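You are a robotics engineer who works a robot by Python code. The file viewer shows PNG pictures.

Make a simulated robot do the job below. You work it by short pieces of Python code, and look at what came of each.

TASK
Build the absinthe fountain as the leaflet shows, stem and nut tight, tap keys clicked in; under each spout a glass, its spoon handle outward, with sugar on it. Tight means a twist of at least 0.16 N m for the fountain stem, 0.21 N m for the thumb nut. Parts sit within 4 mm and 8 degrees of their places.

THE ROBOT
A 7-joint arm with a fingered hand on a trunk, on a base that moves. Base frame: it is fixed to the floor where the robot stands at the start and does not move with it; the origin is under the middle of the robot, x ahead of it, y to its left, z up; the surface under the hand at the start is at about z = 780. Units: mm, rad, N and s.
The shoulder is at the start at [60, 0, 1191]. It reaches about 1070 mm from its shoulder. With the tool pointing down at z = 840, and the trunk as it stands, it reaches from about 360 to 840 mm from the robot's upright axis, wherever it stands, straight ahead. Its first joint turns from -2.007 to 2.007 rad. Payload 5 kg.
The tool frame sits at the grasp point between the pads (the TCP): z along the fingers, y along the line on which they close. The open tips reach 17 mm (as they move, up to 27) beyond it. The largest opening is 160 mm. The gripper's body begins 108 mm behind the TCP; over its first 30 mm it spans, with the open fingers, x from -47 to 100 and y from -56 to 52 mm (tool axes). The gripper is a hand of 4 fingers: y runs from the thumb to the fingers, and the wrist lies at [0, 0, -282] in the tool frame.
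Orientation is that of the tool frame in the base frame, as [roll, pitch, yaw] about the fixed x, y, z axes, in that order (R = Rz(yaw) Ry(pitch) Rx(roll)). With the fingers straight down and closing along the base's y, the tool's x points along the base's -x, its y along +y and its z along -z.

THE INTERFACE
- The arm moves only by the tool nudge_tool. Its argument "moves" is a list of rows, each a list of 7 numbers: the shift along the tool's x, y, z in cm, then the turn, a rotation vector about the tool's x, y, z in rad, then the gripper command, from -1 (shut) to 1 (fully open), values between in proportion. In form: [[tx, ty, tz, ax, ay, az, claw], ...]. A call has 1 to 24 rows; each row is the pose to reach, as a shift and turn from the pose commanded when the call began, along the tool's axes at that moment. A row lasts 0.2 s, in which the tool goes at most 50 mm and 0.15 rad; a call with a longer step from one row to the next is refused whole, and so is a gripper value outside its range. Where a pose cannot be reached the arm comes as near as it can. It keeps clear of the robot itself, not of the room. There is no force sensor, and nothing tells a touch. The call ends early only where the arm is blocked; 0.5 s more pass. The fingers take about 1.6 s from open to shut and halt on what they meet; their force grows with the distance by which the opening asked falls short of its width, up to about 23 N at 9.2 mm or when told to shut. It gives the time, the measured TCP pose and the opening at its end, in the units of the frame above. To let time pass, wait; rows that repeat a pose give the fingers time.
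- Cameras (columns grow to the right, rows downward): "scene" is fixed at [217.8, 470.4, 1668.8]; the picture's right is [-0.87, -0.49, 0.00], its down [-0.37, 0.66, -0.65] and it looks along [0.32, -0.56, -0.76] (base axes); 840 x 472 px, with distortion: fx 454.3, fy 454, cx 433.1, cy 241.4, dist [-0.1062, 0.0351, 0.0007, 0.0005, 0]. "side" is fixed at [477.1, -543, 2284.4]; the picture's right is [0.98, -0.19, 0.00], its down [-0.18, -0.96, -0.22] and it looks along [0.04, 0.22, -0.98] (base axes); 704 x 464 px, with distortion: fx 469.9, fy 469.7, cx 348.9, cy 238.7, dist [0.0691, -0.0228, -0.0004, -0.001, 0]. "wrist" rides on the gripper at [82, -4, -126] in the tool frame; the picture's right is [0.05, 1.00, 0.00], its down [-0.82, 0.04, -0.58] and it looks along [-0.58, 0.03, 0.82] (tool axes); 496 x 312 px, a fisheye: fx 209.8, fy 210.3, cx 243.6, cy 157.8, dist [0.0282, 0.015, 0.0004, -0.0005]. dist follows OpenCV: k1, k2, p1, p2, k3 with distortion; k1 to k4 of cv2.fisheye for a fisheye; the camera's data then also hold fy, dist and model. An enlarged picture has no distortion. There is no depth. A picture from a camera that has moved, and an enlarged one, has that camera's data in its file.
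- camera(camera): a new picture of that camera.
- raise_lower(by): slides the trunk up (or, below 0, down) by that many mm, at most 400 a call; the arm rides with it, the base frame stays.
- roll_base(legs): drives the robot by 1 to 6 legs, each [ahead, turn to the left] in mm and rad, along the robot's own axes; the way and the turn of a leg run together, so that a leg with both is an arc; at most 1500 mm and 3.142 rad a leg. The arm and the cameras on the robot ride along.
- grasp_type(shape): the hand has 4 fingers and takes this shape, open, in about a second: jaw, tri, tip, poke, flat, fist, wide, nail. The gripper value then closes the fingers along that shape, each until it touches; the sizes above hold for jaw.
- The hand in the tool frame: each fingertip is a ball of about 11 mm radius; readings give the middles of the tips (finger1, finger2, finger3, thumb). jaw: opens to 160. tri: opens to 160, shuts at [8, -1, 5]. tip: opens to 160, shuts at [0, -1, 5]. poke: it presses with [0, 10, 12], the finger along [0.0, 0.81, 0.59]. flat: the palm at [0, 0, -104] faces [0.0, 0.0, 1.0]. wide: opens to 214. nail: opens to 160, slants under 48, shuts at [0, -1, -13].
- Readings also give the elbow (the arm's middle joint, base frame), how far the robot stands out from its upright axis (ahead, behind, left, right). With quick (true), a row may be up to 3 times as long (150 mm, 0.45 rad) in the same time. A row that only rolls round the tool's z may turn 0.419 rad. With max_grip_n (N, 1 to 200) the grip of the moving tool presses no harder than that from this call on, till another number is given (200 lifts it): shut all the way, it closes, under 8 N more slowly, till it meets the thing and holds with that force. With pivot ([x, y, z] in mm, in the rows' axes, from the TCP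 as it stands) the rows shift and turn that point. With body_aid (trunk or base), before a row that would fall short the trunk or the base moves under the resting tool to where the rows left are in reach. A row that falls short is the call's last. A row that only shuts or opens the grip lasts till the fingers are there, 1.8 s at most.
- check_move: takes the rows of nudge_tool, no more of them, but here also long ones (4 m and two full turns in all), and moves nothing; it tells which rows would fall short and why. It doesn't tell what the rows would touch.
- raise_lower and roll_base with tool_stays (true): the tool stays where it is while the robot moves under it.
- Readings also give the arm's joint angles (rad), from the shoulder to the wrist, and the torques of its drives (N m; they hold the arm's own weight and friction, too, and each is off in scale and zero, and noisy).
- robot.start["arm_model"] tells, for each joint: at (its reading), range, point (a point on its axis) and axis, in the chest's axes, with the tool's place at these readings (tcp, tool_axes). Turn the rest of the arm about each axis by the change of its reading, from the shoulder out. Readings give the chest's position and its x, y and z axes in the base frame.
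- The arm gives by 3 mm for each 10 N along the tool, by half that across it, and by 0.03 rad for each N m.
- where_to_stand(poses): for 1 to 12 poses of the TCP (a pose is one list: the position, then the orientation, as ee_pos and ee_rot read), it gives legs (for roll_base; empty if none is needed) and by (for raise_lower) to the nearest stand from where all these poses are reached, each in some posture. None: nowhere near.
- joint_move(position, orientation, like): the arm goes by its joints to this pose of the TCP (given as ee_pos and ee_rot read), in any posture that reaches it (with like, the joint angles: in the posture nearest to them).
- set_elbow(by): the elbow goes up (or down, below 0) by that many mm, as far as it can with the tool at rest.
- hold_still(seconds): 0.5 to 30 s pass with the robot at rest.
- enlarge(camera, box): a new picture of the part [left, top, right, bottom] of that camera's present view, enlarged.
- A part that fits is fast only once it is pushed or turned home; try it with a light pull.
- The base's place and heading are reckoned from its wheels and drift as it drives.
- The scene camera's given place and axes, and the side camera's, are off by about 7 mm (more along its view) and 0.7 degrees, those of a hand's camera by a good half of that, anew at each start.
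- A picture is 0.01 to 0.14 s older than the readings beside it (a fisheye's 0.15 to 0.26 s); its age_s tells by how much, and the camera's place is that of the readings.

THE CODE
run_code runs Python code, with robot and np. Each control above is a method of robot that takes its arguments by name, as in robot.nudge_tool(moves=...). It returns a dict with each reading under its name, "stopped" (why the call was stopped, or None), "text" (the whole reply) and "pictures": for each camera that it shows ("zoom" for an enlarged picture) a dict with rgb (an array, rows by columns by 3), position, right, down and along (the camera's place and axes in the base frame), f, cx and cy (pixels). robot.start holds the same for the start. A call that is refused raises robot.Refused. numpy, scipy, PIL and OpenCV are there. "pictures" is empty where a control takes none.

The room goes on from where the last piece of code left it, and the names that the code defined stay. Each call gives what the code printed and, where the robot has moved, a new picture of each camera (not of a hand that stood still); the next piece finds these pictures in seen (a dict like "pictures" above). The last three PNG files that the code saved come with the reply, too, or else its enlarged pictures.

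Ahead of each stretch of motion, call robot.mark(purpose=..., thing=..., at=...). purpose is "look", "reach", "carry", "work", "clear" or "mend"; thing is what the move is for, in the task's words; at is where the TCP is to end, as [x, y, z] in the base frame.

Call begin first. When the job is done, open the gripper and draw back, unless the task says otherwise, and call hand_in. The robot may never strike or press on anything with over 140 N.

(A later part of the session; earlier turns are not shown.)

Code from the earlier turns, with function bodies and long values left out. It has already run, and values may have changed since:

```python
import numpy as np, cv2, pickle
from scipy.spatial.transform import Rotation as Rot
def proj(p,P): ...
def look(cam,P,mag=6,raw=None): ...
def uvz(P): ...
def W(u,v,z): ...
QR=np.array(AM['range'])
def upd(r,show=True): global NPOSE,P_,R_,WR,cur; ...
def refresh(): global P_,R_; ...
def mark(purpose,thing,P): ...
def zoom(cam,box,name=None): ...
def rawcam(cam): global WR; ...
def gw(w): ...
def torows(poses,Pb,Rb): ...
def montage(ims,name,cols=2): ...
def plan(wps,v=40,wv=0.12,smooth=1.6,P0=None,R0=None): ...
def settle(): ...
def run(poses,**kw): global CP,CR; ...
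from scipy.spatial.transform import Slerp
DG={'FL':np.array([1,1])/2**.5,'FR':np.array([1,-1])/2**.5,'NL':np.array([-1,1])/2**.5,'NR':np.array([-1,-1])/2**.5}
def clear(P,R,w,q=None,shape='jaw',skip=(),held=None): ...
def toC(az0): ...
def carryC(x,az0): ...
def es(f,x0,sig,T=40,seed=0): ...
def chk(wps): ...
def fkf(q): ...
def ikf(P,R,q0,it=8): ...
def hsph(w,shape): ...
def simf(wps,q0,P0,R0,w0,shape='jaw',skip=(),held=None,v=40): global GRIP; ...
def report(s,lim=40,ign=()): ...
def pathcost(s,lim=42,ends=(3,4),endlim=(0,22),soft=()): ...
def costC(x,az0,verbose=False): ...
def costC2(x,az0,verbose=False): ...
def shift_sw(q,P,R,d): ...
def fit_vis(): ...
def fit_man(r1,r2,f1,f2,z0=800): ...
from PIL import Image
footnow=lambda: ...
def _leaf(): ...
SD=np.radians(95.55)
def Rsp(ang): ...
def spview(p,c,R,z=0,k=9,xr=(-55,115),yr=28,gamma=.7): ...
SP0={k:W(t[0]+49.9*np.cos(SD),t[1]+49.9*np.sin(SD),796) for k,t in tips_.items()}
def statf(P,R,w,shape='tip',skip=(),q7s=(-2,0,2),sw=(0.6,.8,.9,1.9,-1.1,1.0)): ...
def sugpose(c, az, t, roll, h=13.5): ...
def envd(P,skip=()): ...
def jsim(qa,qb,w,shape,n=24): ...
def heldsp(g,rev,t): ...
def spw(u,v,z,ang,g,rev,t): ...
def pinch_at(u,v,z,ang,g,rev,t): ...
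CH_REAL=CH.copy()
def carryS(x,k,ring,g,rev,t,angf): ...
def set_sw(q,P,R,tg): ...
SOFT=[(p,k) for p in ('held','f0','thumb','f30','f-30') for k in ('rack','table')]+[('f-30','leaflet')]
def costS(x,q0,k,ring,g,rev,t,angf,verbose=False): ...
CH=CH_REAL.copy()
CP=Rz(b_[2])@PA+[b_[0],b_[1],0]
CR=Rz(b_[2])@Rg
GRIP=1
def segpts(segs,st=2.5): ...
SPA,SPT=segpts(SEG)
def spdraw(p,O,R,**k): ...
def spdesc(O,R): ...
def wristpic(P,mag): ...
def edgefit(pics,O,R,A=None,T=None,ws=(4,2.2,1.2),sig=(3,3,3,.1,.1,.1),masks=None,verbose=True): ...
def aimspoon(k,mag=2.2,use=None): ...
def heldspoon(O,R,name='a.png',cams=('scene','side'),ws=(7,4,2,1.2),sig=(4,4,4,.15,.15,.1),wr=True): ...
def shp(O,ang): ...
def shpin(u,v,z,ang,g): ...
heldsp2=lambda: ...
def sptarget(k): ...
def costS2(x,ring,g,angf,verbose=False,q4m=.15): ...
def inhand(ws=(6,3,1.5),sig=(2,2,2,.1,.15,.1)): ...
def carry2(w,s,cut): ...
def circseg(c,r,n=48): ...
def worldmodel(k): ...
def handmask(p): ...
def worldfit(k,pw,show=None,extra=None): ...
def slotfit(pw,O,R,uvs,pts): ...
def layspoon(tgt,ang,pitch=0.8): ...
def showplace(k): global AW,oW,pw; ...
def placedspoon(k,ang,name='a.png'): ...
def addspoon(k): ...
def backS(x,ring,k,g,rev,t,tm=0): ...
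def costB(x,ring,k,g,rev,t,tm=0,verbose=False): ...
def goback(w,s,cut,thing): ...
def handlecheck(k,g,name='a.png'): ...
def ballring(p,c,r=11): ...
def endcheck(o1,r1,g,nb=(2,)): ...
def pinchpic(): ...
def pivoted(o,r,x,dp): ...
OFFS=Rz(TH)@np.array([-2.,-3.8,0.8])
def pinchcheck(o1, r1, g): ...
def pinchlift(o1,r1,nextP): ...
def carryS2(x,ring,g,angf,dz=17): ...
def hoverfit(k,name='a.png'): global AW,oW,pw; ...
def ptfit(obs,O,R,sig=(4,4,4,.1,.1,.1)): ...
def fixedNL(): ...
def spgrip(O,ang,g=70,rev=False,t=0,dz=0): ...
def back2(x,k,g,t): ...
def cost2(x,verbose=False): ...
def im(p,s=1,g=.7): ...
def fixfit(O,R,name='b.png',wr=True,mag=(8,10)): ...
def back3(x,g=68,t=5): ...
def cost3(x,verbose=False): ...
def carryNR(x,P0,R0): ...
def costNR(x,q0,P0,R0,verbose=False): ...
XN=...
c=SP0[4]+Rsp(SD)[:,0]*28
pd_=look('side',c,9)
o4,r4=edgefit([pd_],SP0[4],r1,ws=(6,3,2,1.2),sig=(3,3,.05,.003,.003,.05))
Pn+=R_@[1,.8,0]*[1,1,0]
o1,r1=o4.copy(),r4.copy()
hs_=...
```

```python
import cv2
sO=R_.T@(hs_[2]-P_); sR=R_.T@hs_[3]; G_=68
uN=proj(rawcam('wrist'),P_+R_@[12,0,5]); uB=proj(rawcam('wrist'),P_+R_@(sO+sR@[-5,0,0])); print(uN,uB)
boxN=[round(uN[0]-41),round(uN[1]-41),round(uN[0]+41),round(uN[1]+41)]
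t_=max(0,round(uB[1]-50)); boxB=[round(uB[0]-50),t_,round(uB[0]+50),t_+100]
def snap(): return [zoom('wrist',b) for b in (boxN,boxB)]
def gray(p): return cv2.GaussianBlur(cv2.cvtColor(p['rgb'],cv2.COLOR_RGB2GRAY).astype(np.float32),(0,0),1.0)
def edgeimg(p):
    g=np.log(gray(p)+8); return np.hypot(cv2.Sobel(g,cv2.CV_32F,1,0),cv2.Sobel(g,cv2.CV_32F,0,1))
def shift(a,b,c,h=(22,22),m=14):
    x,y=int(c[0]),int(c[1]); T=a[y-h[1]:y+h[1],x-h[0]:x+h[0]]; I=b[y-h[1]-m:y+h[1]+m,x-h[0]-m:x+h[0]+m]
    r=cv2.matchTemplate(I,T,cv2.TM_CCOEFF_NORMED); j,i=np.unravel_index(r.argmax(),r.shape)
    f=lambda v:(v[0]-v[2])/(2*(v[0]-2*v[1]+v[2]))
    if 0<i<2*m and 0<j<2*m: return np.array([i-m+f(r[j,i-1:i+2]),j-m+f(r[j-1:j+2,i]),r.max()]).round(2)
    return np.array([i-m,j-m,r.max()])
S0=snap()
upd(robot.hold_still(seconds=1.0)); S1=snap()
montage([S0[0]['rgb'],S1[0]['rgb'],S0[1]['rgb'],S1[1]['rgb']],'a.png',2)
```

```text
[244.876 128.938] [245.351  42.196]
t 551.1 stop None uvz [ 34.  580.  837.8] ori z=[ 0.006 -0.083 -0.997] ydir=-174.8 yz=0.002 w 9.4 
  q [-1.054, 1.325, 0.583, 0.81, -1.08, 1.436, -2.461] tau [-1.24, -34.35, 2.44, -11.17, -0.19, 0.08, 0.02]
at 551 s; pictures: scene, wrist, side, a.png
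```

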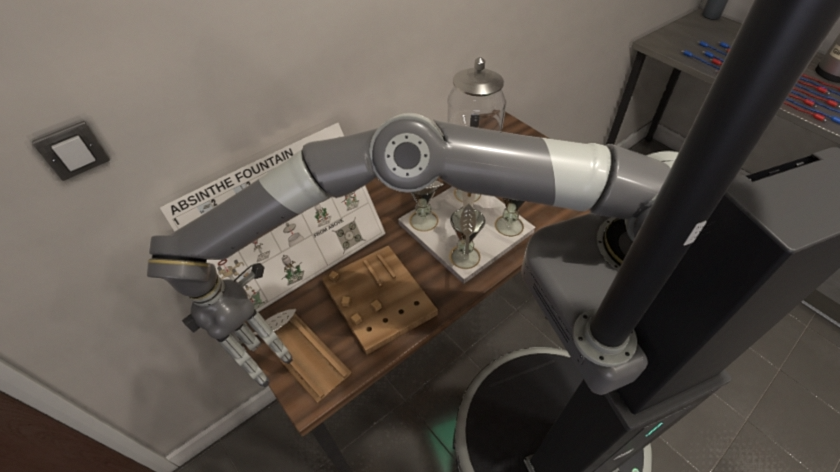

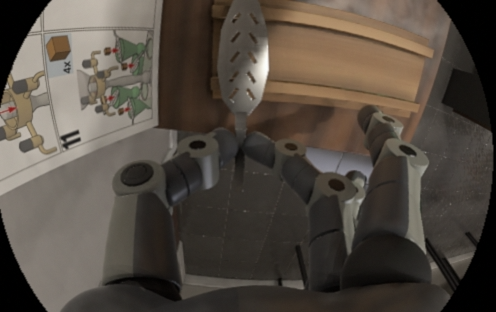

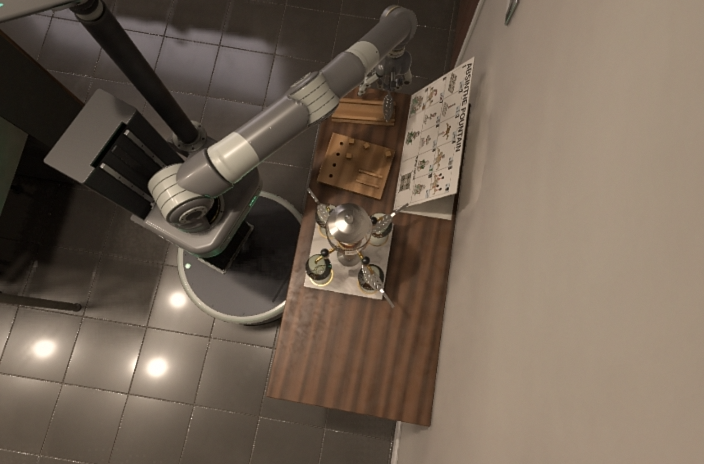

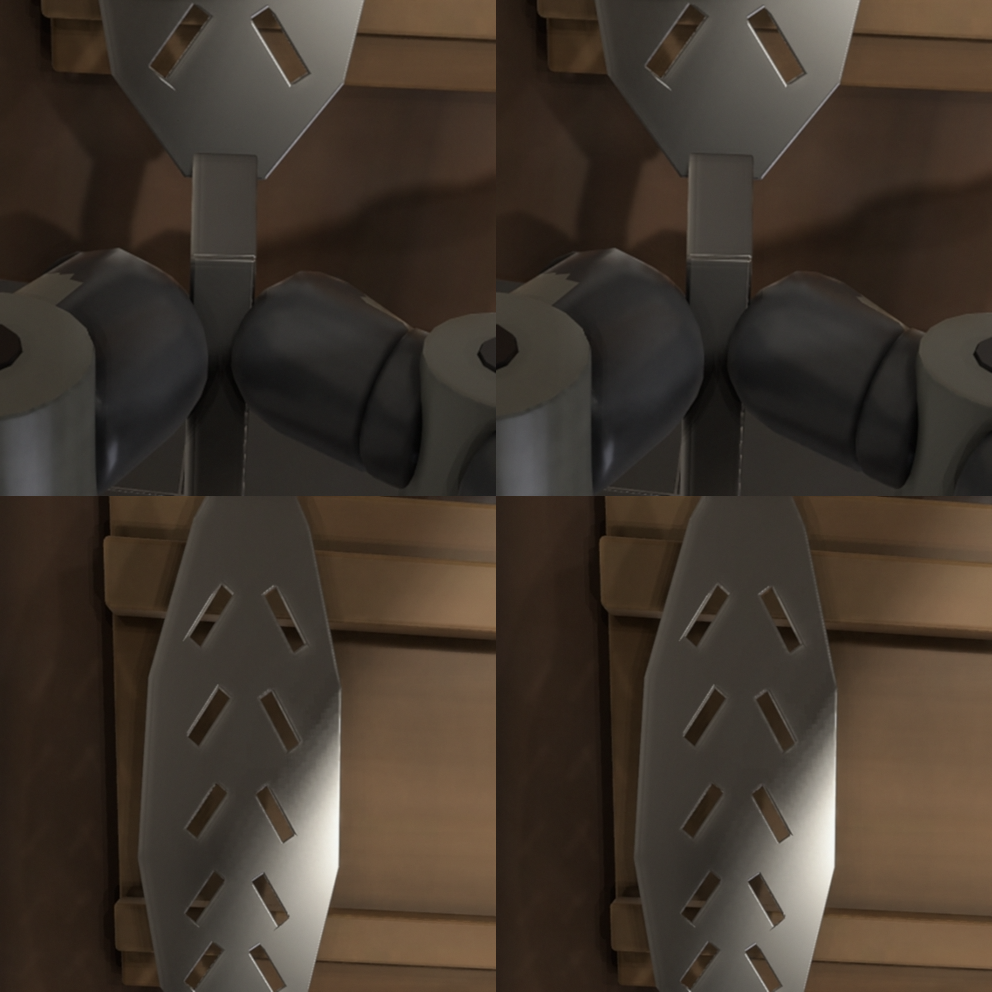

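```python
def creep(A,B):
    a,b=edgeimg(A[0]),edgeimg(B[0])
    for n,c,h in (('bend',(223,258),(36,14)),('root',(224,160),(40,16)),('thumb',(120,275),(50,30)),('finger',(290,300),(45,35))): print(n,shift(a,b,c,h),end=' | ')
    a,b=edgeimg(A[1]),edgeimg(B[1])
    for n,c,h in (('slot4',(245,222),(62,38)),('slot3',(242,316),(62,36))): print(n,shift(a,b,c,h),end=' | ')
    print()
creep(S0,S1)
```

```text
bend [-0.03 -0.01  1.  ] | root [-0.01  0.03  0.99] | thumb [-0.02  0.01  1.  ] | finger [-0.02 -0.01  0.99] | slot4 [-0.01  0.11  0.99] | slot3 [-0.01  0.04  0.99] |
at 551 s; pictures: none, as the robot has not moved
```

```python
print(GRIP, gw(3.8))
ps=plan([(CP+[0,0,50],CR,None)],40,.135,2.2,CP,CR); print([p[2] for p in ps])
```

```text
-0.9525 -0.9525
[-0.9525, -0.9525, -0.9525, -0.9525]
at 551 s; pictures: none, as the robot has not moved
```

```python
sO=R_.T@(hs_[0]+OFFS+[0,0,.6]-P_); sR=R_.T@hs_[1]@Rot.from_rotvec([np.radians(1.6),np.radians(.2),0]).as_matrix()
print(sO.round(1),spdesc(P_+R_@sO,R_@sR))
q30=np.array(cur['joint angles']); UP=186
CH[2]=CH_REAL[2]+UP
P0=CP+[0,0,UP]
try:
    x=es(lambda x:costNR(x,q30,P0,CR)[0],XN,[12,22,18,8]*4+[6,8,4,3],T=55,seed=3)
    c,s=costNR(x,q30,P0,CR,True); XN2=x.copy()
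    ps=plan(carryNR(x,P0,CR),40,.135,2.2,P0,CR)
    for i,(P,R,g) in enumerate(ps):
        m=(s['row']==i); M=s['M'][:,m]; j,k=np.unravel_index(M.argmin(),M.shape)
        print(i,uvz(P).round(0),'min %.0f'%M.min(),s['lab'][m][k],s['names'][j],s['qs'][i+1].round(2))
finally: CH[2]=CH_REAL[2]
```

```text
[64.3 -3.2 25.3] O [ 43.3 514.4 817.9] head 95.5 pitch(handle up) 7.4 roll -1.1
evals 667 cost 70.3 [ 137.  237. 1150.   28.  182.  -34. 1155.  -40.  160. -209. 1114.  -45. -116. -274.  962. -101. -124. -132.  960. -128.]
rows 39 err 0.1 marg 0.08 q [ 0.73  0.83  0.42  2.49  0.61 -0.21 -0.49] sw 20 dqmax 0.16 [(16, 38, 'held/NR'), (24, 38, 'thumb/NR'), (25, 38, 'f0/NR'), (28, 38, 'cam/tapNR'), (30, 20, 'f-30/wall'), (30, 20, 'held/stem'), (37, 35, 'held/tapNR'), (37, 38, 'cam/stem'), (38, 18, 'wrist/wall')]
0 [  35.  576. 1025.] min 154 thumb leaflet [-1.05  1.31  0.58  0.83 -1.08  1.44 -2.45]
1 [  43.  550. 1036.] min 152 thumb leaflet [-0.99  1.26  0.58  0.92 -1.06  1.41 -2.36]
2 [  53.  516. 1049.] min 149 thumb leaflet [-0.92  1.2   0.58  1.03 -1.03  1.4  -2.26]
3 [  63.  482. 1063.] min 147 thumb leaflet [-0.85  1.14  0.58  1.11 -1.01  1.39 -2.18]
4 [  73.  448. 1077.] min 145 thumb leaflet [-0.79  1.09  0.58  1.18 -0.98  1.38 -2.11]
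5 [  84.  414. 1091.] min 146 thumb leaflet [-0.73  1.04  0.57  1.24 -0.95  1.38 -2.04]
6 [  94.  381. 1104.] min 138 wrist wall [-0.67  0.99  0.56  1.28 -0.92  1.39 -1.99]
7 [ 104.  347. 1118.] min 122 wrist wall [-0.61  0.95  0.55  1.32 -0.89  1.4  -1.94]
8 [ 114.  313. 1132.] min 106 wrist wall [-0.55  0.92  0.54  1.34 -0.86  1.42 -1.91]
9 [ 124.  279. 1145.] min 90 wrist wall [-0.5   0.88  0.52  1.36 -0.83  1.44 -1.87]
10 [ 134.  245. 1158.] min 75 wrist wall [-0.44  0.86  0.51  1.37 -0.8   1.46 -1.84]
11 [ 140.  214. 1162.] min 66 wrist wall [-0.39  0.83  0.49  1.39 -0.77  1.45 -1.78]
12 [ 146.  183. 1162.] min 58 wrist wall [-0.33  0.82  0.47  1.41 -0.72  1.43 -1.71]
13 [ 151.  153. 1163.] min 52 wrist wall [-0.28  0.8   0.45  1.43 -0.68  1.41 -1.65]
14 [ 157.  122. 1164.] min 47 wrist wall [-0.23  0.79  0.43  1.44 -0.64  1.39 -1.58]
15 [ 162.   92. 1164.] min 43 wrist wall [-0.18  0.78  0.41  1.45 -0.61  1.37 -1.52]
16 [ 167.   61. 1165.] min 40 wrist wall [-0.14  0.77  0.39  1.45 -0.57  1.36 -1.46]
17 [ 173.   31. 1165.] min 38 held stem [-0.09  0.77  0.36  1.45 -0.53  1.35 -1.4 ]
18 [ 178.    0. 1166.] min 37 held stem [-0.05  0.77  0.34  1.44 -0.5   1.34 -1.35]
19 [ 182.  -31. 1165.] min 31 f-30 wall [-0.01  0.77  0.31  1.43 -0.47  1.34 -1.3 ]
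20 [ 180.  -66. 1158.] min 30 held stem [ 0.03  0.78  0.3   1.42 -0.46  1.33 -1.32]
21 [ 175. -103. 1150.] min 30 held stem [ 0.08  0.8   0.28  1.42 -0.46  1.32 -1.36]
22 [ 171. -140. 1141.] min 37 f-30 wall [ 0.13  0.82  0.27  1.4  -0.46  1.32 -1.41]
23 [ 166. -176. 1132.] min 40 f-30 wall [ 0.18  0.85  0.26  1.37 -0.47  1.33 -1.45]
24 [ 154. -205. 1121.] min 50 f-30 wall [ 0.22  0.86  0.24  1.38 -0.45  1.3  -1.46]
25 [ 125. -216. 1104.] min 64 held tapFR [ 0.27  0.83  0.23  1.49 -0.39  1.19 -1.37]
26 [  92. -224. 1086.] min 62 held tapFR [ 0.31  0.8   0.22  1.61 -0.33  1.08 -1.29]
27 [  60. -232. 1069.] min 71 held tapFR [ 0.36  0.77  0.2   1.72 -0.26  0.96 -1.21]
28 [  27. -240. 1051.] min 73 held tapNR [ 0.4   0.76  0.19  1.81 -0.2   0.86 -1.15]
29 [  -5. -248. 1033.] min 67 held tapNR [ 0.45  0.75  0.17  1.9  -0.13  0.75 -1.1 ]
30 [ -38. -256. 1015.] min 62 held tapNR [ 0.51  0.76  0.16  1.97 -0.07  0.65 -1.06]
31 [ -70. -264.  997.] min 62 held NR [ 0.57  0.77  0.15  2.04 -0.    0.55 -1.03]
32 [-101. -270.  980.] min 52 held NR [ 0.64  0.79  0.15  2.09  0.06  0.46 -1.  ]
33 [-115. -249.  973.] min 35 held NR [ 0.66  0.78  0.16  2.18  0.16  0.35 -0.93]
34 [-117. -212.  972.] min 29 held NR [ 0.65  0.76  0.2   2.28  0.28  0.22 -0.82]
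35 [-119. -174.  972.] min 28 held NR [ 0.65  0.75  0.27  2.38  0.41  0.08 -0.71]
36 [-122. -141.  969.] min 25 held NR [ 0.68  0.77  0.36  2.46  0.54 -0.08 -0.59]
37 [-124. -129.  961.] min 17 held NR [ 0.72  0.82  0.41  2.48  0.61 -0.19 -0.51]
38 [-124. -128.  959.] min 16 held NR [ 0.73  0.83  0.42  2.49  0.61 -0.21 -0.49]
at 551 s; pictures: none, as the robot has not moved
```

```python
z0=cur['chest position'][2]; Pb=P_.copy()
mark('carry','spoon',shp(sptarget('NR'),-135)[0])
upd(robot.raise_lower(by=UP)); dz=cur['chest position'][2]-z0; print(dz,P_-Pb,cur['trunk travel left (down, up)'])
CP=CP+[0,0,dz]; CH_REAL=CH_REAL+[0,0,dz]; CH[2]=CH_REAL[2]
S2_=snap(); creep(S1,S2_); print(cur['fingertips'],(P_-CP).round(1))
```

```text
t 553.6 stop None uvz [  34.6  579.6 1023.1] ori z=[ 0.006 -0.083 -0.997] ydir=-174.8 yz=0.002 w 9.4 
  q [-1.051, 1.328, 0.592, 0.812, -1.093, 1.436, -2.457] tau [-2.08, -33.81, 3.51, -10.02, -0.15, 0.16, -0.1]
187.70000000000005 [  0.411  -0.593 185.3  ] [-986.0, 4.0]
bend [-0.27 -0.04  0.94] | root [-0.04 -0.17  0.95] | thumb [0.23 0.25 0.72] | finger [-0.01  0.34  0.78] | slot4 [-0.01 -0.53  0.55] | slot3 [-0.39 -0.5   0.71] | 
[[30.1, 94.4, 4.7], [0.4, 10.3, 4.6], [-29.9, 100.7, 3.0], [0.1, -15.3, 2.7]] [ 0.6 -0.9 -1.8]
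at 554 s; pictures: scene, wrist, side, 1569_zoom.png, 1570_zoom.png
```

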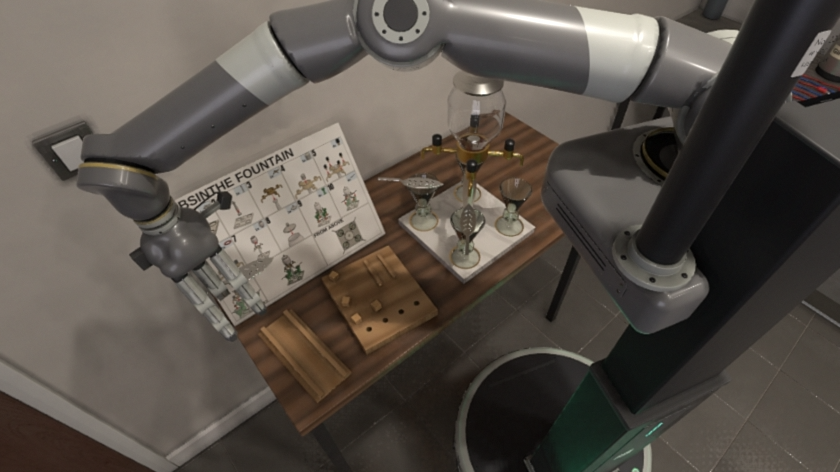

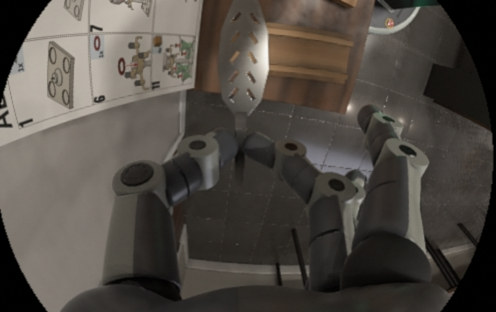

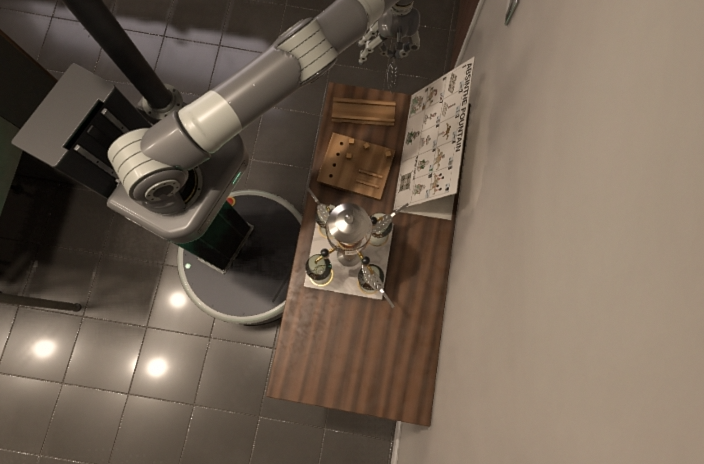

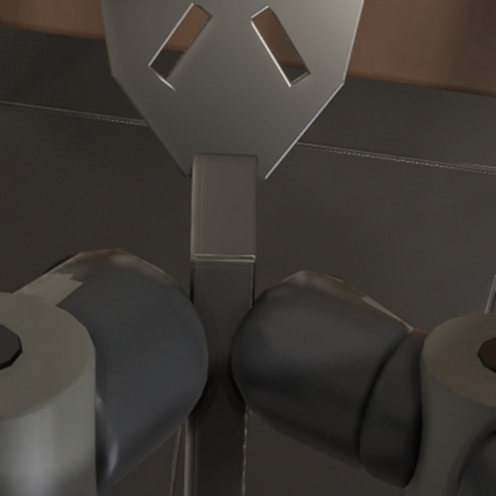

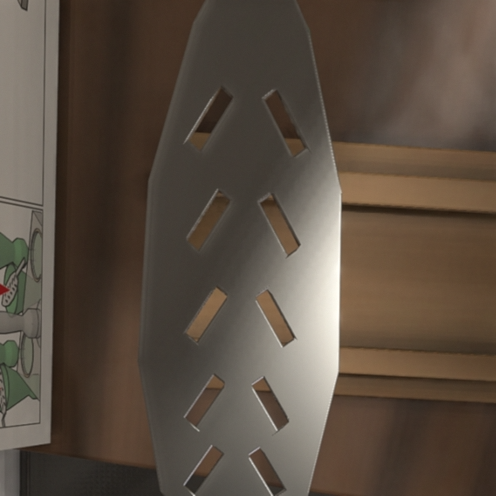

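```python
CP=CP-[0,0,dz-186]; CH_REAL=CH_REAL-[0,0,dz-186]; CH[2]=CH_REAL[2]
def dense(w,P0,R0,smooth=3.0,k=6):
    w2=[(a[0],a[1],a[2] if len(a)>2 else None,(a[3] if len(a)>3 else 40)/k) for a in w]
    return [(P0,R0,GRIP)]+plan(w2,40/k,.135/k,smooth*k,P0,R0)
def resamp(D,i0,i1,n,r0=4,r1=4):
    t=(np.arange(n)+.5); v=np.ones(n)
    if r0: v*=np.sin(np.minimum(t/r0,1)*np.pi/2)**2
    if r1: v*=np.sin(np.minimum((n-t)/r1,1)*np.pi/2)**2
    u=i0+np.cumsum(v)/v.sum()*(i1-i0); ii=np.arange(len(D)); Ps=np.array([d[0] for d in D]); sl=Slerp(ii,Rot.from_matrix(np.array([d[1] for d in D]))); gs=np.array([d[2] for d in D])
    return [(np.array([np.interp(a,ii,Ps[:,j]) for j in range(3)]),sl(min(a,ii[-1])).as_matrix(),GRIP if np.ptp(gs)<1e-9 else float(np.interp(a,ii,gs))) for a in u]
def simrows(ps,q0,shape='tip',held=None,show=True,skip=()):
    q=np.array(q0,float); out=[]
    for i,(P,R,g) in enumerate(ps):
        q,e,_=ikf(P,R,q); c=clear(P,R,(g+1)*80,q,shape,skip,held); m=sorted((round(v),'%s/%s'%k) for k,v in c.items())[:2]; out.append(q)
        if show: print(i,uvz(P).round(0),q.round(2),m,'' if e<1 else 'ERR %.0f'%e)
    return np.array(out)
def steps(ps,P0,R0):
    Ps=np.array([P0]+[p[0] for p in ps]); Rs=[R0]+[p[1] for p in ps]
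    return np.linalg.norm(np.diff(Ps,axis=0),axis=1).round(0),np.array([Rot.from_matrix(a.T@b).magnitude() for a,b in zip(Rs,Rs[1:])]).round(2)
wN=carryNR(XN2,CP,CR); D=dense(wN,CP,CR,2.6); print(len(D))
icut=int(len(D)*.50)
A_=resamp(D,0,icut,24,2,4); B_=resamp(D,icut,len(D)-1,24,4,2)
print(steps(A_,CP,CR)); print(steps(B_,A_[-1][0],A_[-1][1]))
qA=simrows(A_,cur['joint angles'],held=heldsp2(),show=False); qB=simrows(B_,qA[-1],held=heldsp2())
print(robot.check_move(moves=torows(A_,CP,CR))['text'][:200])
```

```text
237
(array([ 0.,  3., 20., 34., 36., 36., 36., 36., 36., 36., 36., 36., 34., 30., 29., 29., 29., 29., 29., 29., 28., 20.,  9.,  1.]), array([0.  , 0.01, 0.06, 0.11, 0.11, 0.11, 0.11, 0.11, 0.11, 0.11, 0.11, 0.11, 0.11, 0.12, 0.13, 0.13, 0.13, 0.13, 0.13, 0.13, 0.12, 0.09, 0.04, 0.  ]))
(array([ 1.,  9., 22., 34., 36., 36., 35., 30., 34., 36., 36., 36., 36., 36., 36., 35., 24., 31., 36., 35., 25.,  9.,  1.,  0.]), array([0.  , 0.03, 0.04, 0.02, 0.01, 0.01, 0.02, 0.05, 0.1 , 0.11, 0.11, 0.11, 0.11, 0.11, 0.11, 0.11, 0.11, 0.12, 0.12, 0.12, 0.12, 0.07, 0.01, 0.  ]))
0 [ 181.  -16. 1166.] [-0.02  0.77  0.34  1.43 -0.49  1.34 -1.31] [(36, 'f-30/wall'), (38, 'held/stem')] 
1 [ 182.  -25. 1165.] [-0.01  0.77  0.33  1.43 -0.48  1.34 -1.3 ] [(33, 'f-30/wall'), (37, 'held/stem')] 
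2 [ 182.  -47. 1162.] [ 0.02  0.78  0.32  1.43 -0.47  1.33 -1.3 ] [(29, 'f-30/wall'), (34, 'held/stem')] 
3 [ 178.  -80. 1155.] [ 0.06  0.79  0.31  1.42 -0.47  1.33 -1.33] [(28, 'held/stem'), (31, 'f-30/wall')] 
4 [ 174. -115. 1147.] [ 0.11  0.81  0.3   1.41 -0.47  1.32 -1.37] [(33, 'held/stem'), (34, 'f-30/wall')] 
5 [ 169. -149. 1139.] [ 0.15  0.83  0.28  1.39 -0.48  1.33 -1.41] [(38, 'f-30/wall'), (49, 'held/stem')] 
6 [ 165. -183. 1131.] [ 0.19  0.85  0.27  1.37 -0.48  1.33 -1.45] [(42, 'f-30/wall'), (60, 'wrist/wall')] 
7 [ 150. -207. 1119.] [ 0.24  0.86  0.26  1.39 -0.46  1.29 -1.44] [(53, 'f-30/wall')] 
8 [ 122. -217. 1103.] [ 0.28  0.83  0.25  1.5  -0.4   1.19 -1.36] [] 
9 [  92. -224. 1086.] [ 0.32  0.8   0.23  1.61 -0.34  1.08 -1.28] [] 
10 [  62. -232. 1070.] [ 0.36  0.78  0.22  1.71 -0.28  0.97 -1.21] [] 
11 [  31. -239. 1053.] [ 0.41  0.76  0.2   1.8  -0.22  0.87 -1.15] [] 
12 [   1. -247. 1036.] [ 0.45  0.76  0.19  1.88 -0.16  0.77 -1.09] [] 
13 [ -30. -254. 1019.] [ 0.5   0.76  0.17  1.95 -0.1   0.67 -1.05] [] 
14 [ -60. -262. 1003.] [ 0.56  0.77  0.16  2.02 -0.04  0.58 -1.02] [] 
15 [ -90. -269.  986.] [ 0.62  0.78  0.16  2.07  0.02  0.49 -1.  ] [(55, 'held/NR')] 
16 [-111. -261.  975.] [ 0.66  0.79  0.16  2.14  0.09  0.4  -0.94] [(43, 'held/NR')] 
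17 [-116. -230.  973.] [ 0.66  0.77  0.19  2.23  0.2   0.28 -0.85] [(29, 'held/NR'), (52, 'held/tapNR')] 
18 [-118. -195.  972.] [ 0.65  0.76  0.23  2.33  0.32  0.16 -0.74] [(28, 'held/NR'), (39, 'held/tapNR')] 
19 [-120. -160.  971.] [ 0.66  0.76  0.3   2.41  0.44  0.02 -0.64] [(27, 'held/NR'), (38, 'held/tapNR')] 
20 [-123. -135.  966.] [ 0.69  0.79  0.37  2.47  0.54 -0.12 -0.53] [(23, 'held/NR'), (32, 'thumb/NR')] 
21 [-124. -128.  960.] [ 0.72  0.82  0.41  2.49  0.59 -0.2  -0.48] [(17, 'held/NR'), (25, 'f0/NR')] 
22 [-124. -128.  959.] [ 0.72  0.83  0.42  2.49  0.59 -0.21 -0.47] [(16, 'held/NR'), (24, 'thumb/NR')] 
23 [-124. -128.  959.] [ 0.72  0.83  0.42  2.49  0.59 -0.21 -0.47] [(16, 'held/NR'), (24, 'thumb/NR')] 
every row is in reach
fingertips at the last pose, as now bent (base frame): [[747.0, -281.0, 1170.0], [692.0, -351.0, 1162.0], [785.0, -327.0, 1159.0], [671.0, -365.0, 1163.0]]
at 554 s; pictures: scene, wrist, side
```

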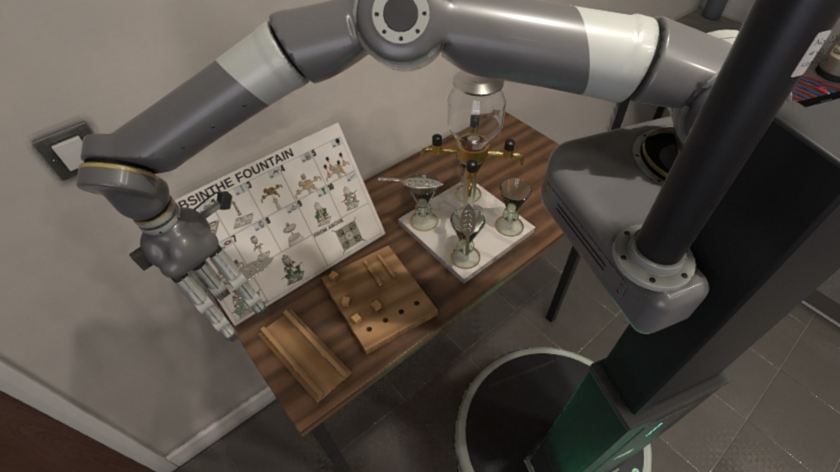

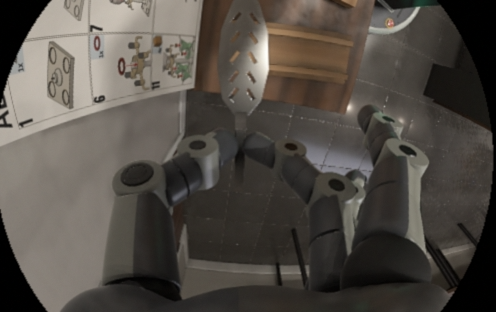

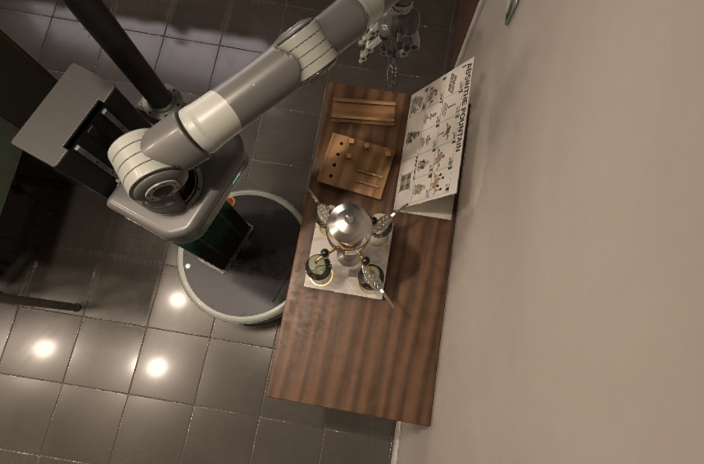

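```python
run(A_,alpha=0); print('pred',qA[-1].round(2))
S3_=snap(); creep(S1,S3_); print(cur['fingertips'])
print(robot.check_move(moves=torows(B_,CP,CR))['text'][:300])
```

```text
t 558.8 stop None uvz [ 183.2  -15.6 1165.4] ori z=[-0.156  0.14  -0.978] ydir=54.2 yz=0.023 w 8.9 
  q [-0.047, 0.775, 0.302, 1.426, -0.461, 1.337, -1.337] tau [-1.82, -29.02, 1.27, -11.88, 0.01, 0.18, -0.09]
  cmd [ 180.6  -15.1 1165.9] err [ 2.6 -0.5 -0.5] [ 0.002 -0.003  0.002] rows 24 tips [0.4, 10.3, 4.6] [0.1, -15.3, 2.7]
pred [-0.02  0.77  0.34  1.43 -0.49  1.34 -1.31]
bend [-1.45 -1.96  0.7 ] | root [-5.2   2.4   0.54] | thumb [-0.38  0.02  0.66] | finger [-2.94  0.14  0.75] | slot4 [-4.44 12.14  0.71] | slot3 [-4.45  6.57  0.54] | 
[[30.3, 93.8, 4.2], [0.4, 10.3, 4.6], [-29.9, 100.7, 3.0], [0.1, -15.3, 2.7]]
every row is in reach
fingertips at the last pose, as now bent (base frame): [[425.0, -425.0, 964.0], [365.0, -359.0, 955.0], [374.0, -455.0, 952.0], [354.0, -335.0, 956.0]]
at 559 s; pictures: scene, wrist, side, 1575_zoom.png, 1576_zoom.png
```

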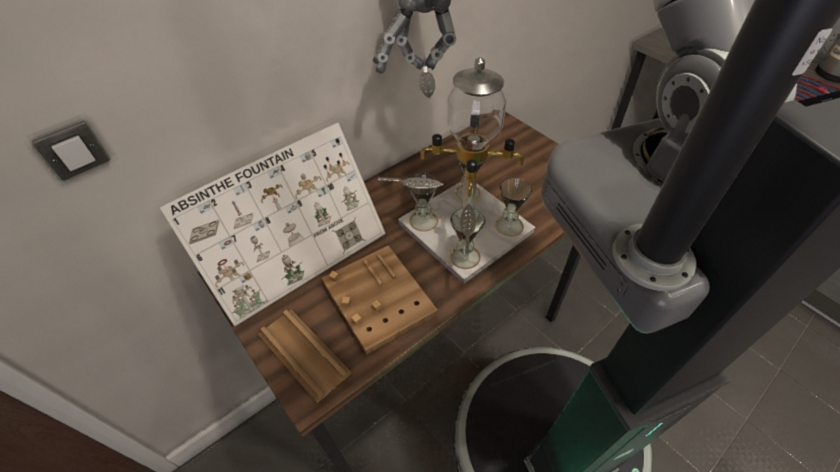

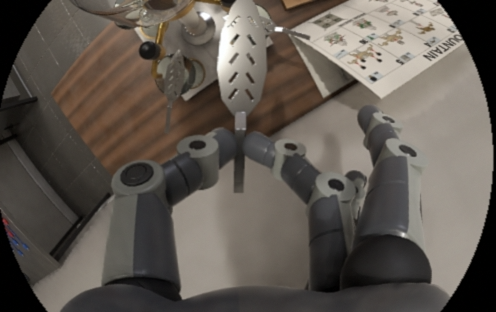

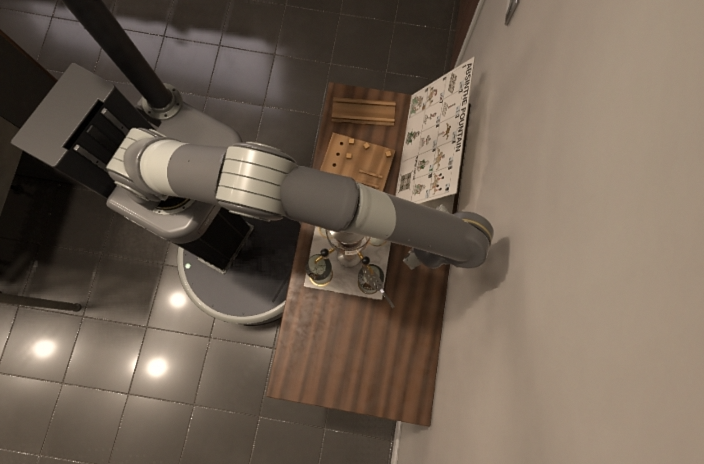

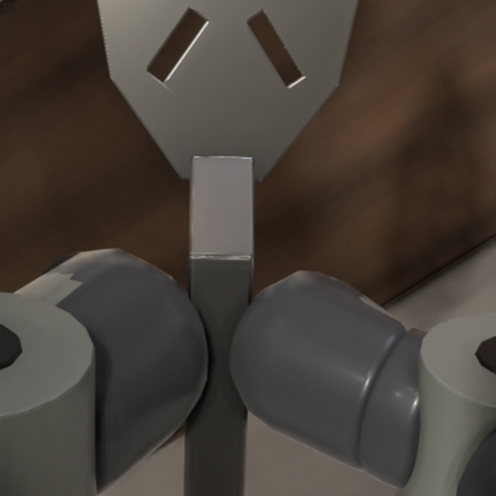

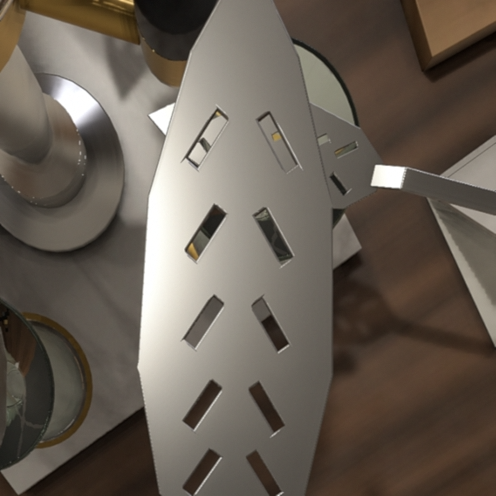

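```python
O,R=P_+R_@sO,R_@sR; g=np.array([G_,0,6.2])
pw=wristpic(O+R[:,0]*28,2.2); psn=look('scene',O+R[:,0]*28,7)
best=None
for dp in (3,6,9):
    Rr=R@Rot.from_rotvec([0,-np.radians(dp),0]).as_matrix()
    o,r=edgefit([pw],O+R@g,Rr,SPA-g,SPT,ws=(4,2.5,1.5),sig=(2,2,2,.06,.1,.06)); print(dp,np.degrees(Rot.from_matrix(R.T@r).as_rotvec()).round(1),(R_.T@(o-P_)).round(1),spdesc(o-r@g,r))
    if dp==6: best=(o-r@g,r)
o2,r2=edgefit([psn],best[0]+best[1]@g,best[1],SPA-g,SPT,ws=(7,4,2,1.2),sig=(3,3,2,.05,.1,.03)); print('scene',spdesc(o2-r2@g,r2))
montage([spdraw(pw,*best,scale=1.8),spdraw(psn,o2-r2@g,r2,scale=1.1)],'a.png',2)
```

```text
dx [0.12 0.72 0.73] drot [-0.2 -1.2  0.5] n [121] inl 0.88
3 [-0.2 -4.2  0.5] [-0.8 -2.1  4.3] O [ 126.8   21.6 1149.7] head -35.2 pitch(handle up) 4.3 roll -0.1
dx [0.13 0.71 0.68] drot [-0.2  1.8  0.5] n [121] inl 0.88
6 [-0.2 -4.2  0.5] [-0.8 -2.1  4.3] O [ 126.8   21.6 1149.6] head -35.2 pitch(handle up) 4.3 roll -0.0
dx [0.12 0.71 0.91] drot [-0.1  4.6  0.5] n [121] inl 0.88
9 [-0.2 -4.4  0.5] [-0.7 -2.1  4.1] O [ 126.8   21.6 1149.6] head -35.2 pitch(handle up) 4.5 roll -0.0
dx [0.09 0.82 0.73] drot [ 1.  -0.8  0.2] n [119] inl 0.86
scene O [ 127.4   22.1 1149.4] head -35.0 pitch(handle up) 5.2 roll 0.9
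at 559 s; pictures: a.png
```

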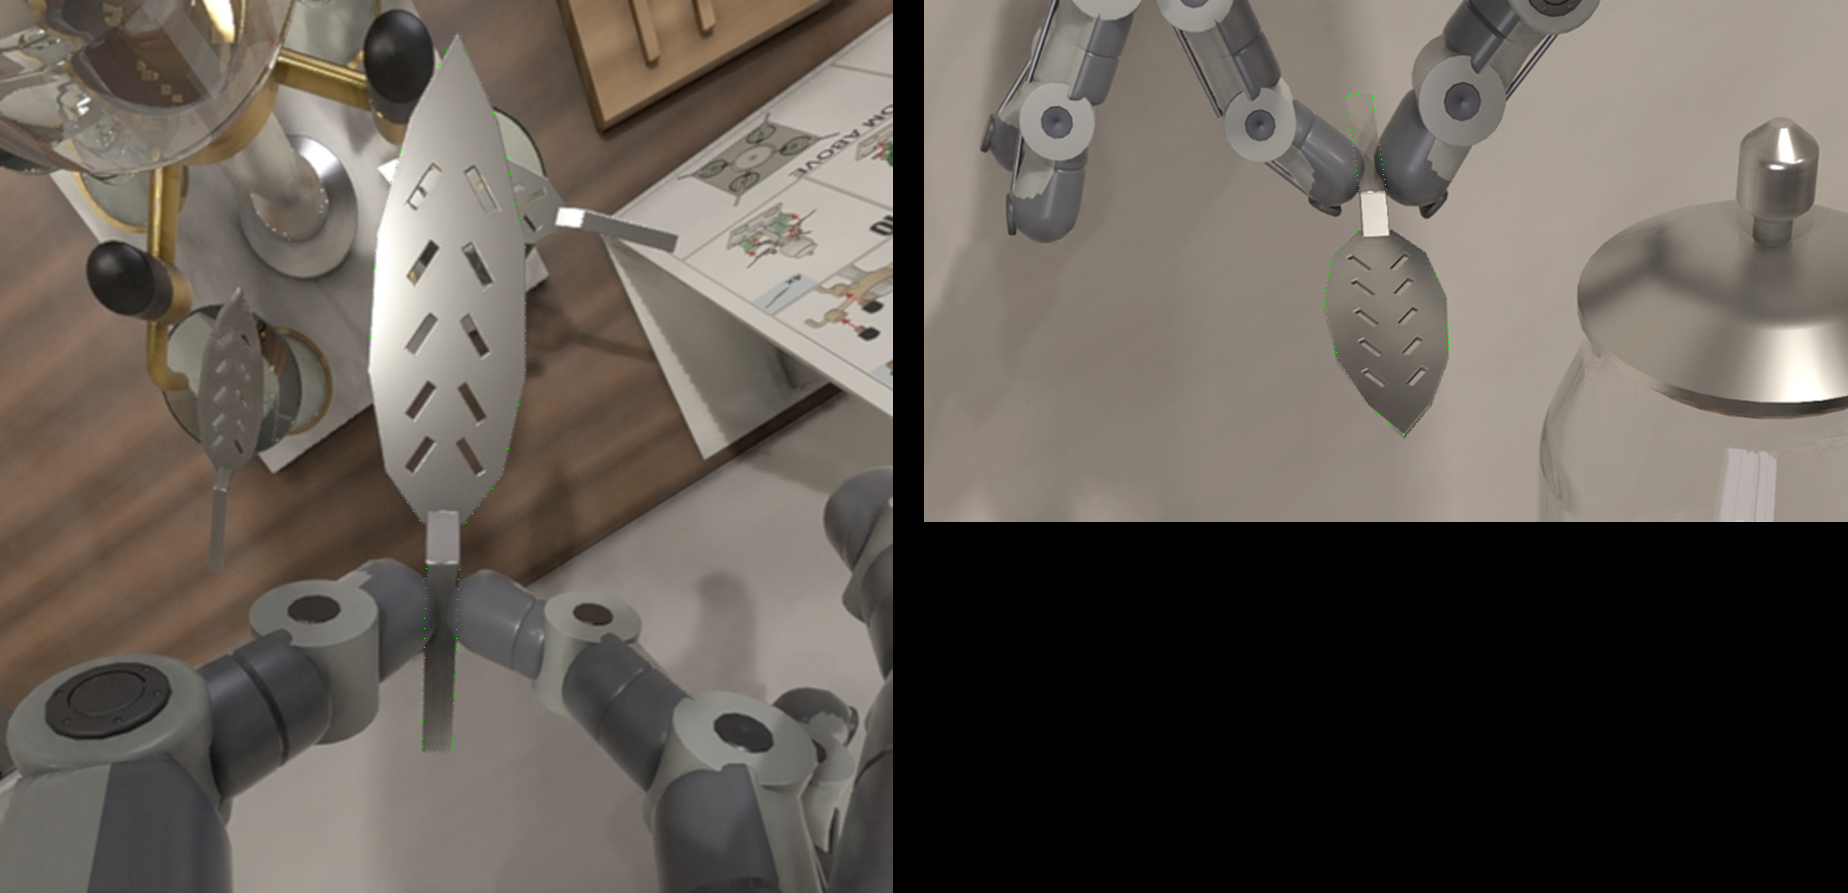

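```python
ow_,rw_=best; sR=R_.T@rw_@Rot.from_rotvec([0,-np.radians(.3),0]).as_matrix(); sO=np.array([-.8,-2.3,4.8])-sR@g
def shq(u,v,z,ang,dr):
    Rs_=Rsp(np.radians(ang))@Rot.from_rotvec([0,-np.radians(dr),0]).as_matrix(); R=Rs_@sR.T
    return W(u,v,z)-Rs_@np.array([G_,0,6.2])-R@sO,R
tgN=uvz(sptarget('NR')); pinN=tgN+np.r_[DG['NR']*G_,6.2]; print(pinN)
def wayN(x):
    return [(*shq(*x[5*i:5*i+5]),None,38) for i in range(len(x)//5)]+[(*shq(pinN[0],pinN[1],pinN[2]+26,-135,5),None,20)]
def costN2(x,verbose=False):
    s=simf(wayN(x),cur['joint angles'],CP,CR,8,shape='tip',held=heldsp2())
    if verbose: report(s,45,ign=SOFT)
    s2=dict(s); q=s['qs']; mm=np.minimum(q-QR[:,0],QR[:,1]-q); mm[:,3]+=.15; s2['marg']=mm.min(1)
    j=s['names'].index('NR'); m=(s['lab']=='held')&(s['row']<s['n']-3); ex=2*max(0,20-s['M'][j][m].min())
    dr=x[4::5]; ex+=.8*np.maximum(0,np.array([16,28,26,14,0])-dr).sum()
    return pathcost(s2,lim=36,ends=(1,4),endlim=(0,12),soft=[('held','NR')])+ex+50*max(0,.25-q[:,1].min())+10*max(0,.3-abs(q[:,5]).min()),s
x0=np.array([178,-100,1155,-40,16, 120,-230,1100,-60,28, -20,-270,1030,-95,26, -115,-235,990,-118,14, -126,-150,972,-132,7.])
x=es(lambda x:costN2(x)[0],x0,[12,18,14,6,3]*4+[6,8,4,3,2],T=55,seed=1); XN3=x.copy()
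c,s=costN2(x,True)
ps=plan(wayN(x),40,.135,2.2,CP,CR)
for i,(P,R,g_) in enumerate(ps):
    m=(s['row']==i); M=s['M'][:,m]; j,k=np.unravel_index(M.argmin(),M.shape)
    print(i,uvz(P).round(0),'droop %.0f'%np.degrees(np.arcsin((R@sR)[2,0])),'min %.0f'%M.min(),s['lab'][m][k],s['names'][j],s['qs'][i+1].round(2))
```

```text
[-126.01  -125.611  937.2  ]
evals 843 cost 32.6 [ 180.  -71. 1186.  -41.   17.  122. -214. 1126.  -64.   30.  -12. -283. 1056.  -95.   27. -111. -226.  992. -119.   15. -123. -152.  972. -136.    7.]
rows 20 err 0.1 marg 0.06 q [ 0.62  0.77  0.33  2.5   0.23 -0.17 -0.07] sw 14 dqmax 0.14 [(16, 19, 'held/NR'), (30, 19, 'thumb/NR'), (31, 19, 'f0/NR'), (33, 1, 'held/stem'), (33, 2, 'f-30/wall'), (34, 19, 'cam/tapNR'), (36, 5, 'held/tapFR'), (36, 19, 'cam/stem'), (42, 0, 'wrist/wall'), (43, 17, 'held/tapNR')]
0 [ 181.  -19. 1168.] droop 5 min 36 f-30 wall [-0.05  0.75  0.3   1.45 -0.46  1.32 -1.32]
1 [ 181.  -43. 1178.] droop 11 min 33 held stem [-0.03  0.68  0.28  1.53 -0.45  1.2  -1.25]
2 [ 178.  -74. 1185.] droop 17 min 33 f-30 wall [-0.02  0.61  0.24  1.63 -0.44  1.06 -1.15]
3 [ 166. -106. 1175.] droop 20 min 36 held stem [-0.01  0.58  0.2   1.71 -0.44  0.95 -1.04]
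4 [ 153. -139. 1161.] droop 23 min 40 held tapFR [-0.    0.57  0.15  1.77 -0.44  0.84 -0.94]
5 [ 139. -172. 1147.] droop 26 min 36 held tapFR [-0.01  0.56  0.09  1.83 -0.44  0.74 -0.82]
6 [ 125. -203. 1133.] droop 29 min 48 held tapFR [-0.01  0.56  0.03  1.88 -0.45  0.64 -0.71]
7 [  99. -224. 1118.] droop 29 min 56 held tapFR [-0.01  0.57 -0.02  1.93 -0.43  0.58 -0.61]
8 [  69. -240. 1102.] droop 29 min 61 cam stem [ 0.    0.57 -0.06  1.98 -0.4   0.53 -0.53]
9 [  38. -257. 1086.] droop 28 min 69 cam stem [ 0.03  0.58 -0.09  2.02 -0.36  0.49 -0.46]
10 [   8. -272. 1070.] droop 27 min 80 cam stem [ 0.06  0.6  -0.12  2.06 -0.32  0.45 -0.4 ]
11 [ -22. -274. 1053.] droop 25 min 85 cam stem [ 0.1   0.61 -0.12  2.11 -0.26  0.4  -0.35]
12 [ -51. -259. 1034.] droop 22 min 73 held NR [ 0.17  0.61 -0.08  2.18 -0.17  0.33 -0.31]
13 [ -80. -243. 1016.] droop 18 min 50 held NR [ 0.26  0.63 -0.03  2.25 -0.08  0.26 -0.28]
14 [-105. -224.  999.] droop 15 min 30 held NR [ 0.37  0.65  0.04  2.32  0.    0.17 -0.25]
15 [-114. -197.  989.] droop 12 min 22 held NR [ 0.45  0.67  0.13  2.38  0.1   0.09 -0.2 ]
16 [-119. -168.  981.] droop 9 min 20 held NR [ 0.53  0.7   0.22  2.44  0.19 -0.02 -0.13]
17 [-123. -144.  974.] droop 6 min 18 held NR [ 0.59  0.74  0.29  2.48  0.23 -0.11 -0.08]
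18 [-124. -130.  969.] droop 5 min 16 held NR [ 0.61  0.76  0.33  2.5   0.23 -0.16 -0.07]
19 [-125. -127.  968.] droop 5 min 16 held NR [ 0.62  0.77  0.33  2.5   0.23 -0.17 -0.07]
at 559 s; pictures: none, as the robot has not moved
```

```python
wN=wayN(XN3); D=dense(wN,CP,CR,2.4); n=len(D); cuts=[0,int(n*.33),int(n*.66),n-1]
CH_=[resamp(D,cuts[i],cuts[i+1],24,(3,3,3)[i],(3,3,1)[i]) for i in range(3)]
print(steps(CH_[0],CP,CR))
qs_=simrows(CH_[0],cur['joint angles'],held=heldsp2(),show=False)
r=robot.check_move(moves=torows(CH_[0],CP,CR)); assert r['text'].startswith('every'),r['text']
run(CH_[0],alpha=0); print('pred',qs_[-1].round(2))
S4_=snap(); creep(S3_,S4_); print(cur['fingertips']); print(inhand())
```

```text
(array([ 0.,  0.,  0.,  1.,  3.,  6.,  8., 10., 10., 10., 10., 11., 11., 12., 12., 12., 12., 12., 12., 12., 12., 11.,  6.,  1.]), array([0.  , 0.  , 0.  , 0.01, 0.01, 0.02, 0.03, 0.04, 0.04, 0.04, 0.04, 0.03, 0.03, 0.03, 0.03, 0.03, 0.03, 0.03, 0.03, 0.03, 0.03, 0.03, 0.02, 0.  ]))
t 564.0 stop None uvz [ 133.  -188.4 1140. ] ori z=[ 0.114 -0.155 -0.981] ydir=30.2 yz=0.021 w 7.5 
  q [-0.005, 0.567, 0.059, 1.85, -0.442, 0.681, -0.777] tau [-2.04, -23.51, -1.99, -11.2, -0.36, -0.41, -0.02]
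  cmd [ 132.2 -188.7 1139.8] err [0.8 0.3 0.2] [ 0.001 -0.     0.007] rows 24 tips [0.4, 10.3, 4.6] [0.1, -15.3, 2.7]
pred [-0.01  0.56  0.05  1.85 -0.44  0.68 -0.77]
bend [-1.11 -4.08  0.58] | root [0.01 2.02 0.9 ] | thumb [-3.17 -1.8   0.52] | finger [-1.02  1.12  0.6 ] | slot4 [ 1.15 13.3   0.56] | slot3 [1.04 7.21 0.6 ] | 
[[30.3, 93.8, 4.2], [0.4, 10.3, 4.6], [-29.9, 100.7, 3.0], [0.1, -15.3, 2.7]]
(array([-1.624, -2.499, -0.267]), array([ 0.509,  0.178, -0.192]))
at 564 s; pictures: scene, wrist, side, 1584_zoom.png, 1585_zoom.png, 1587_zoom.png
```

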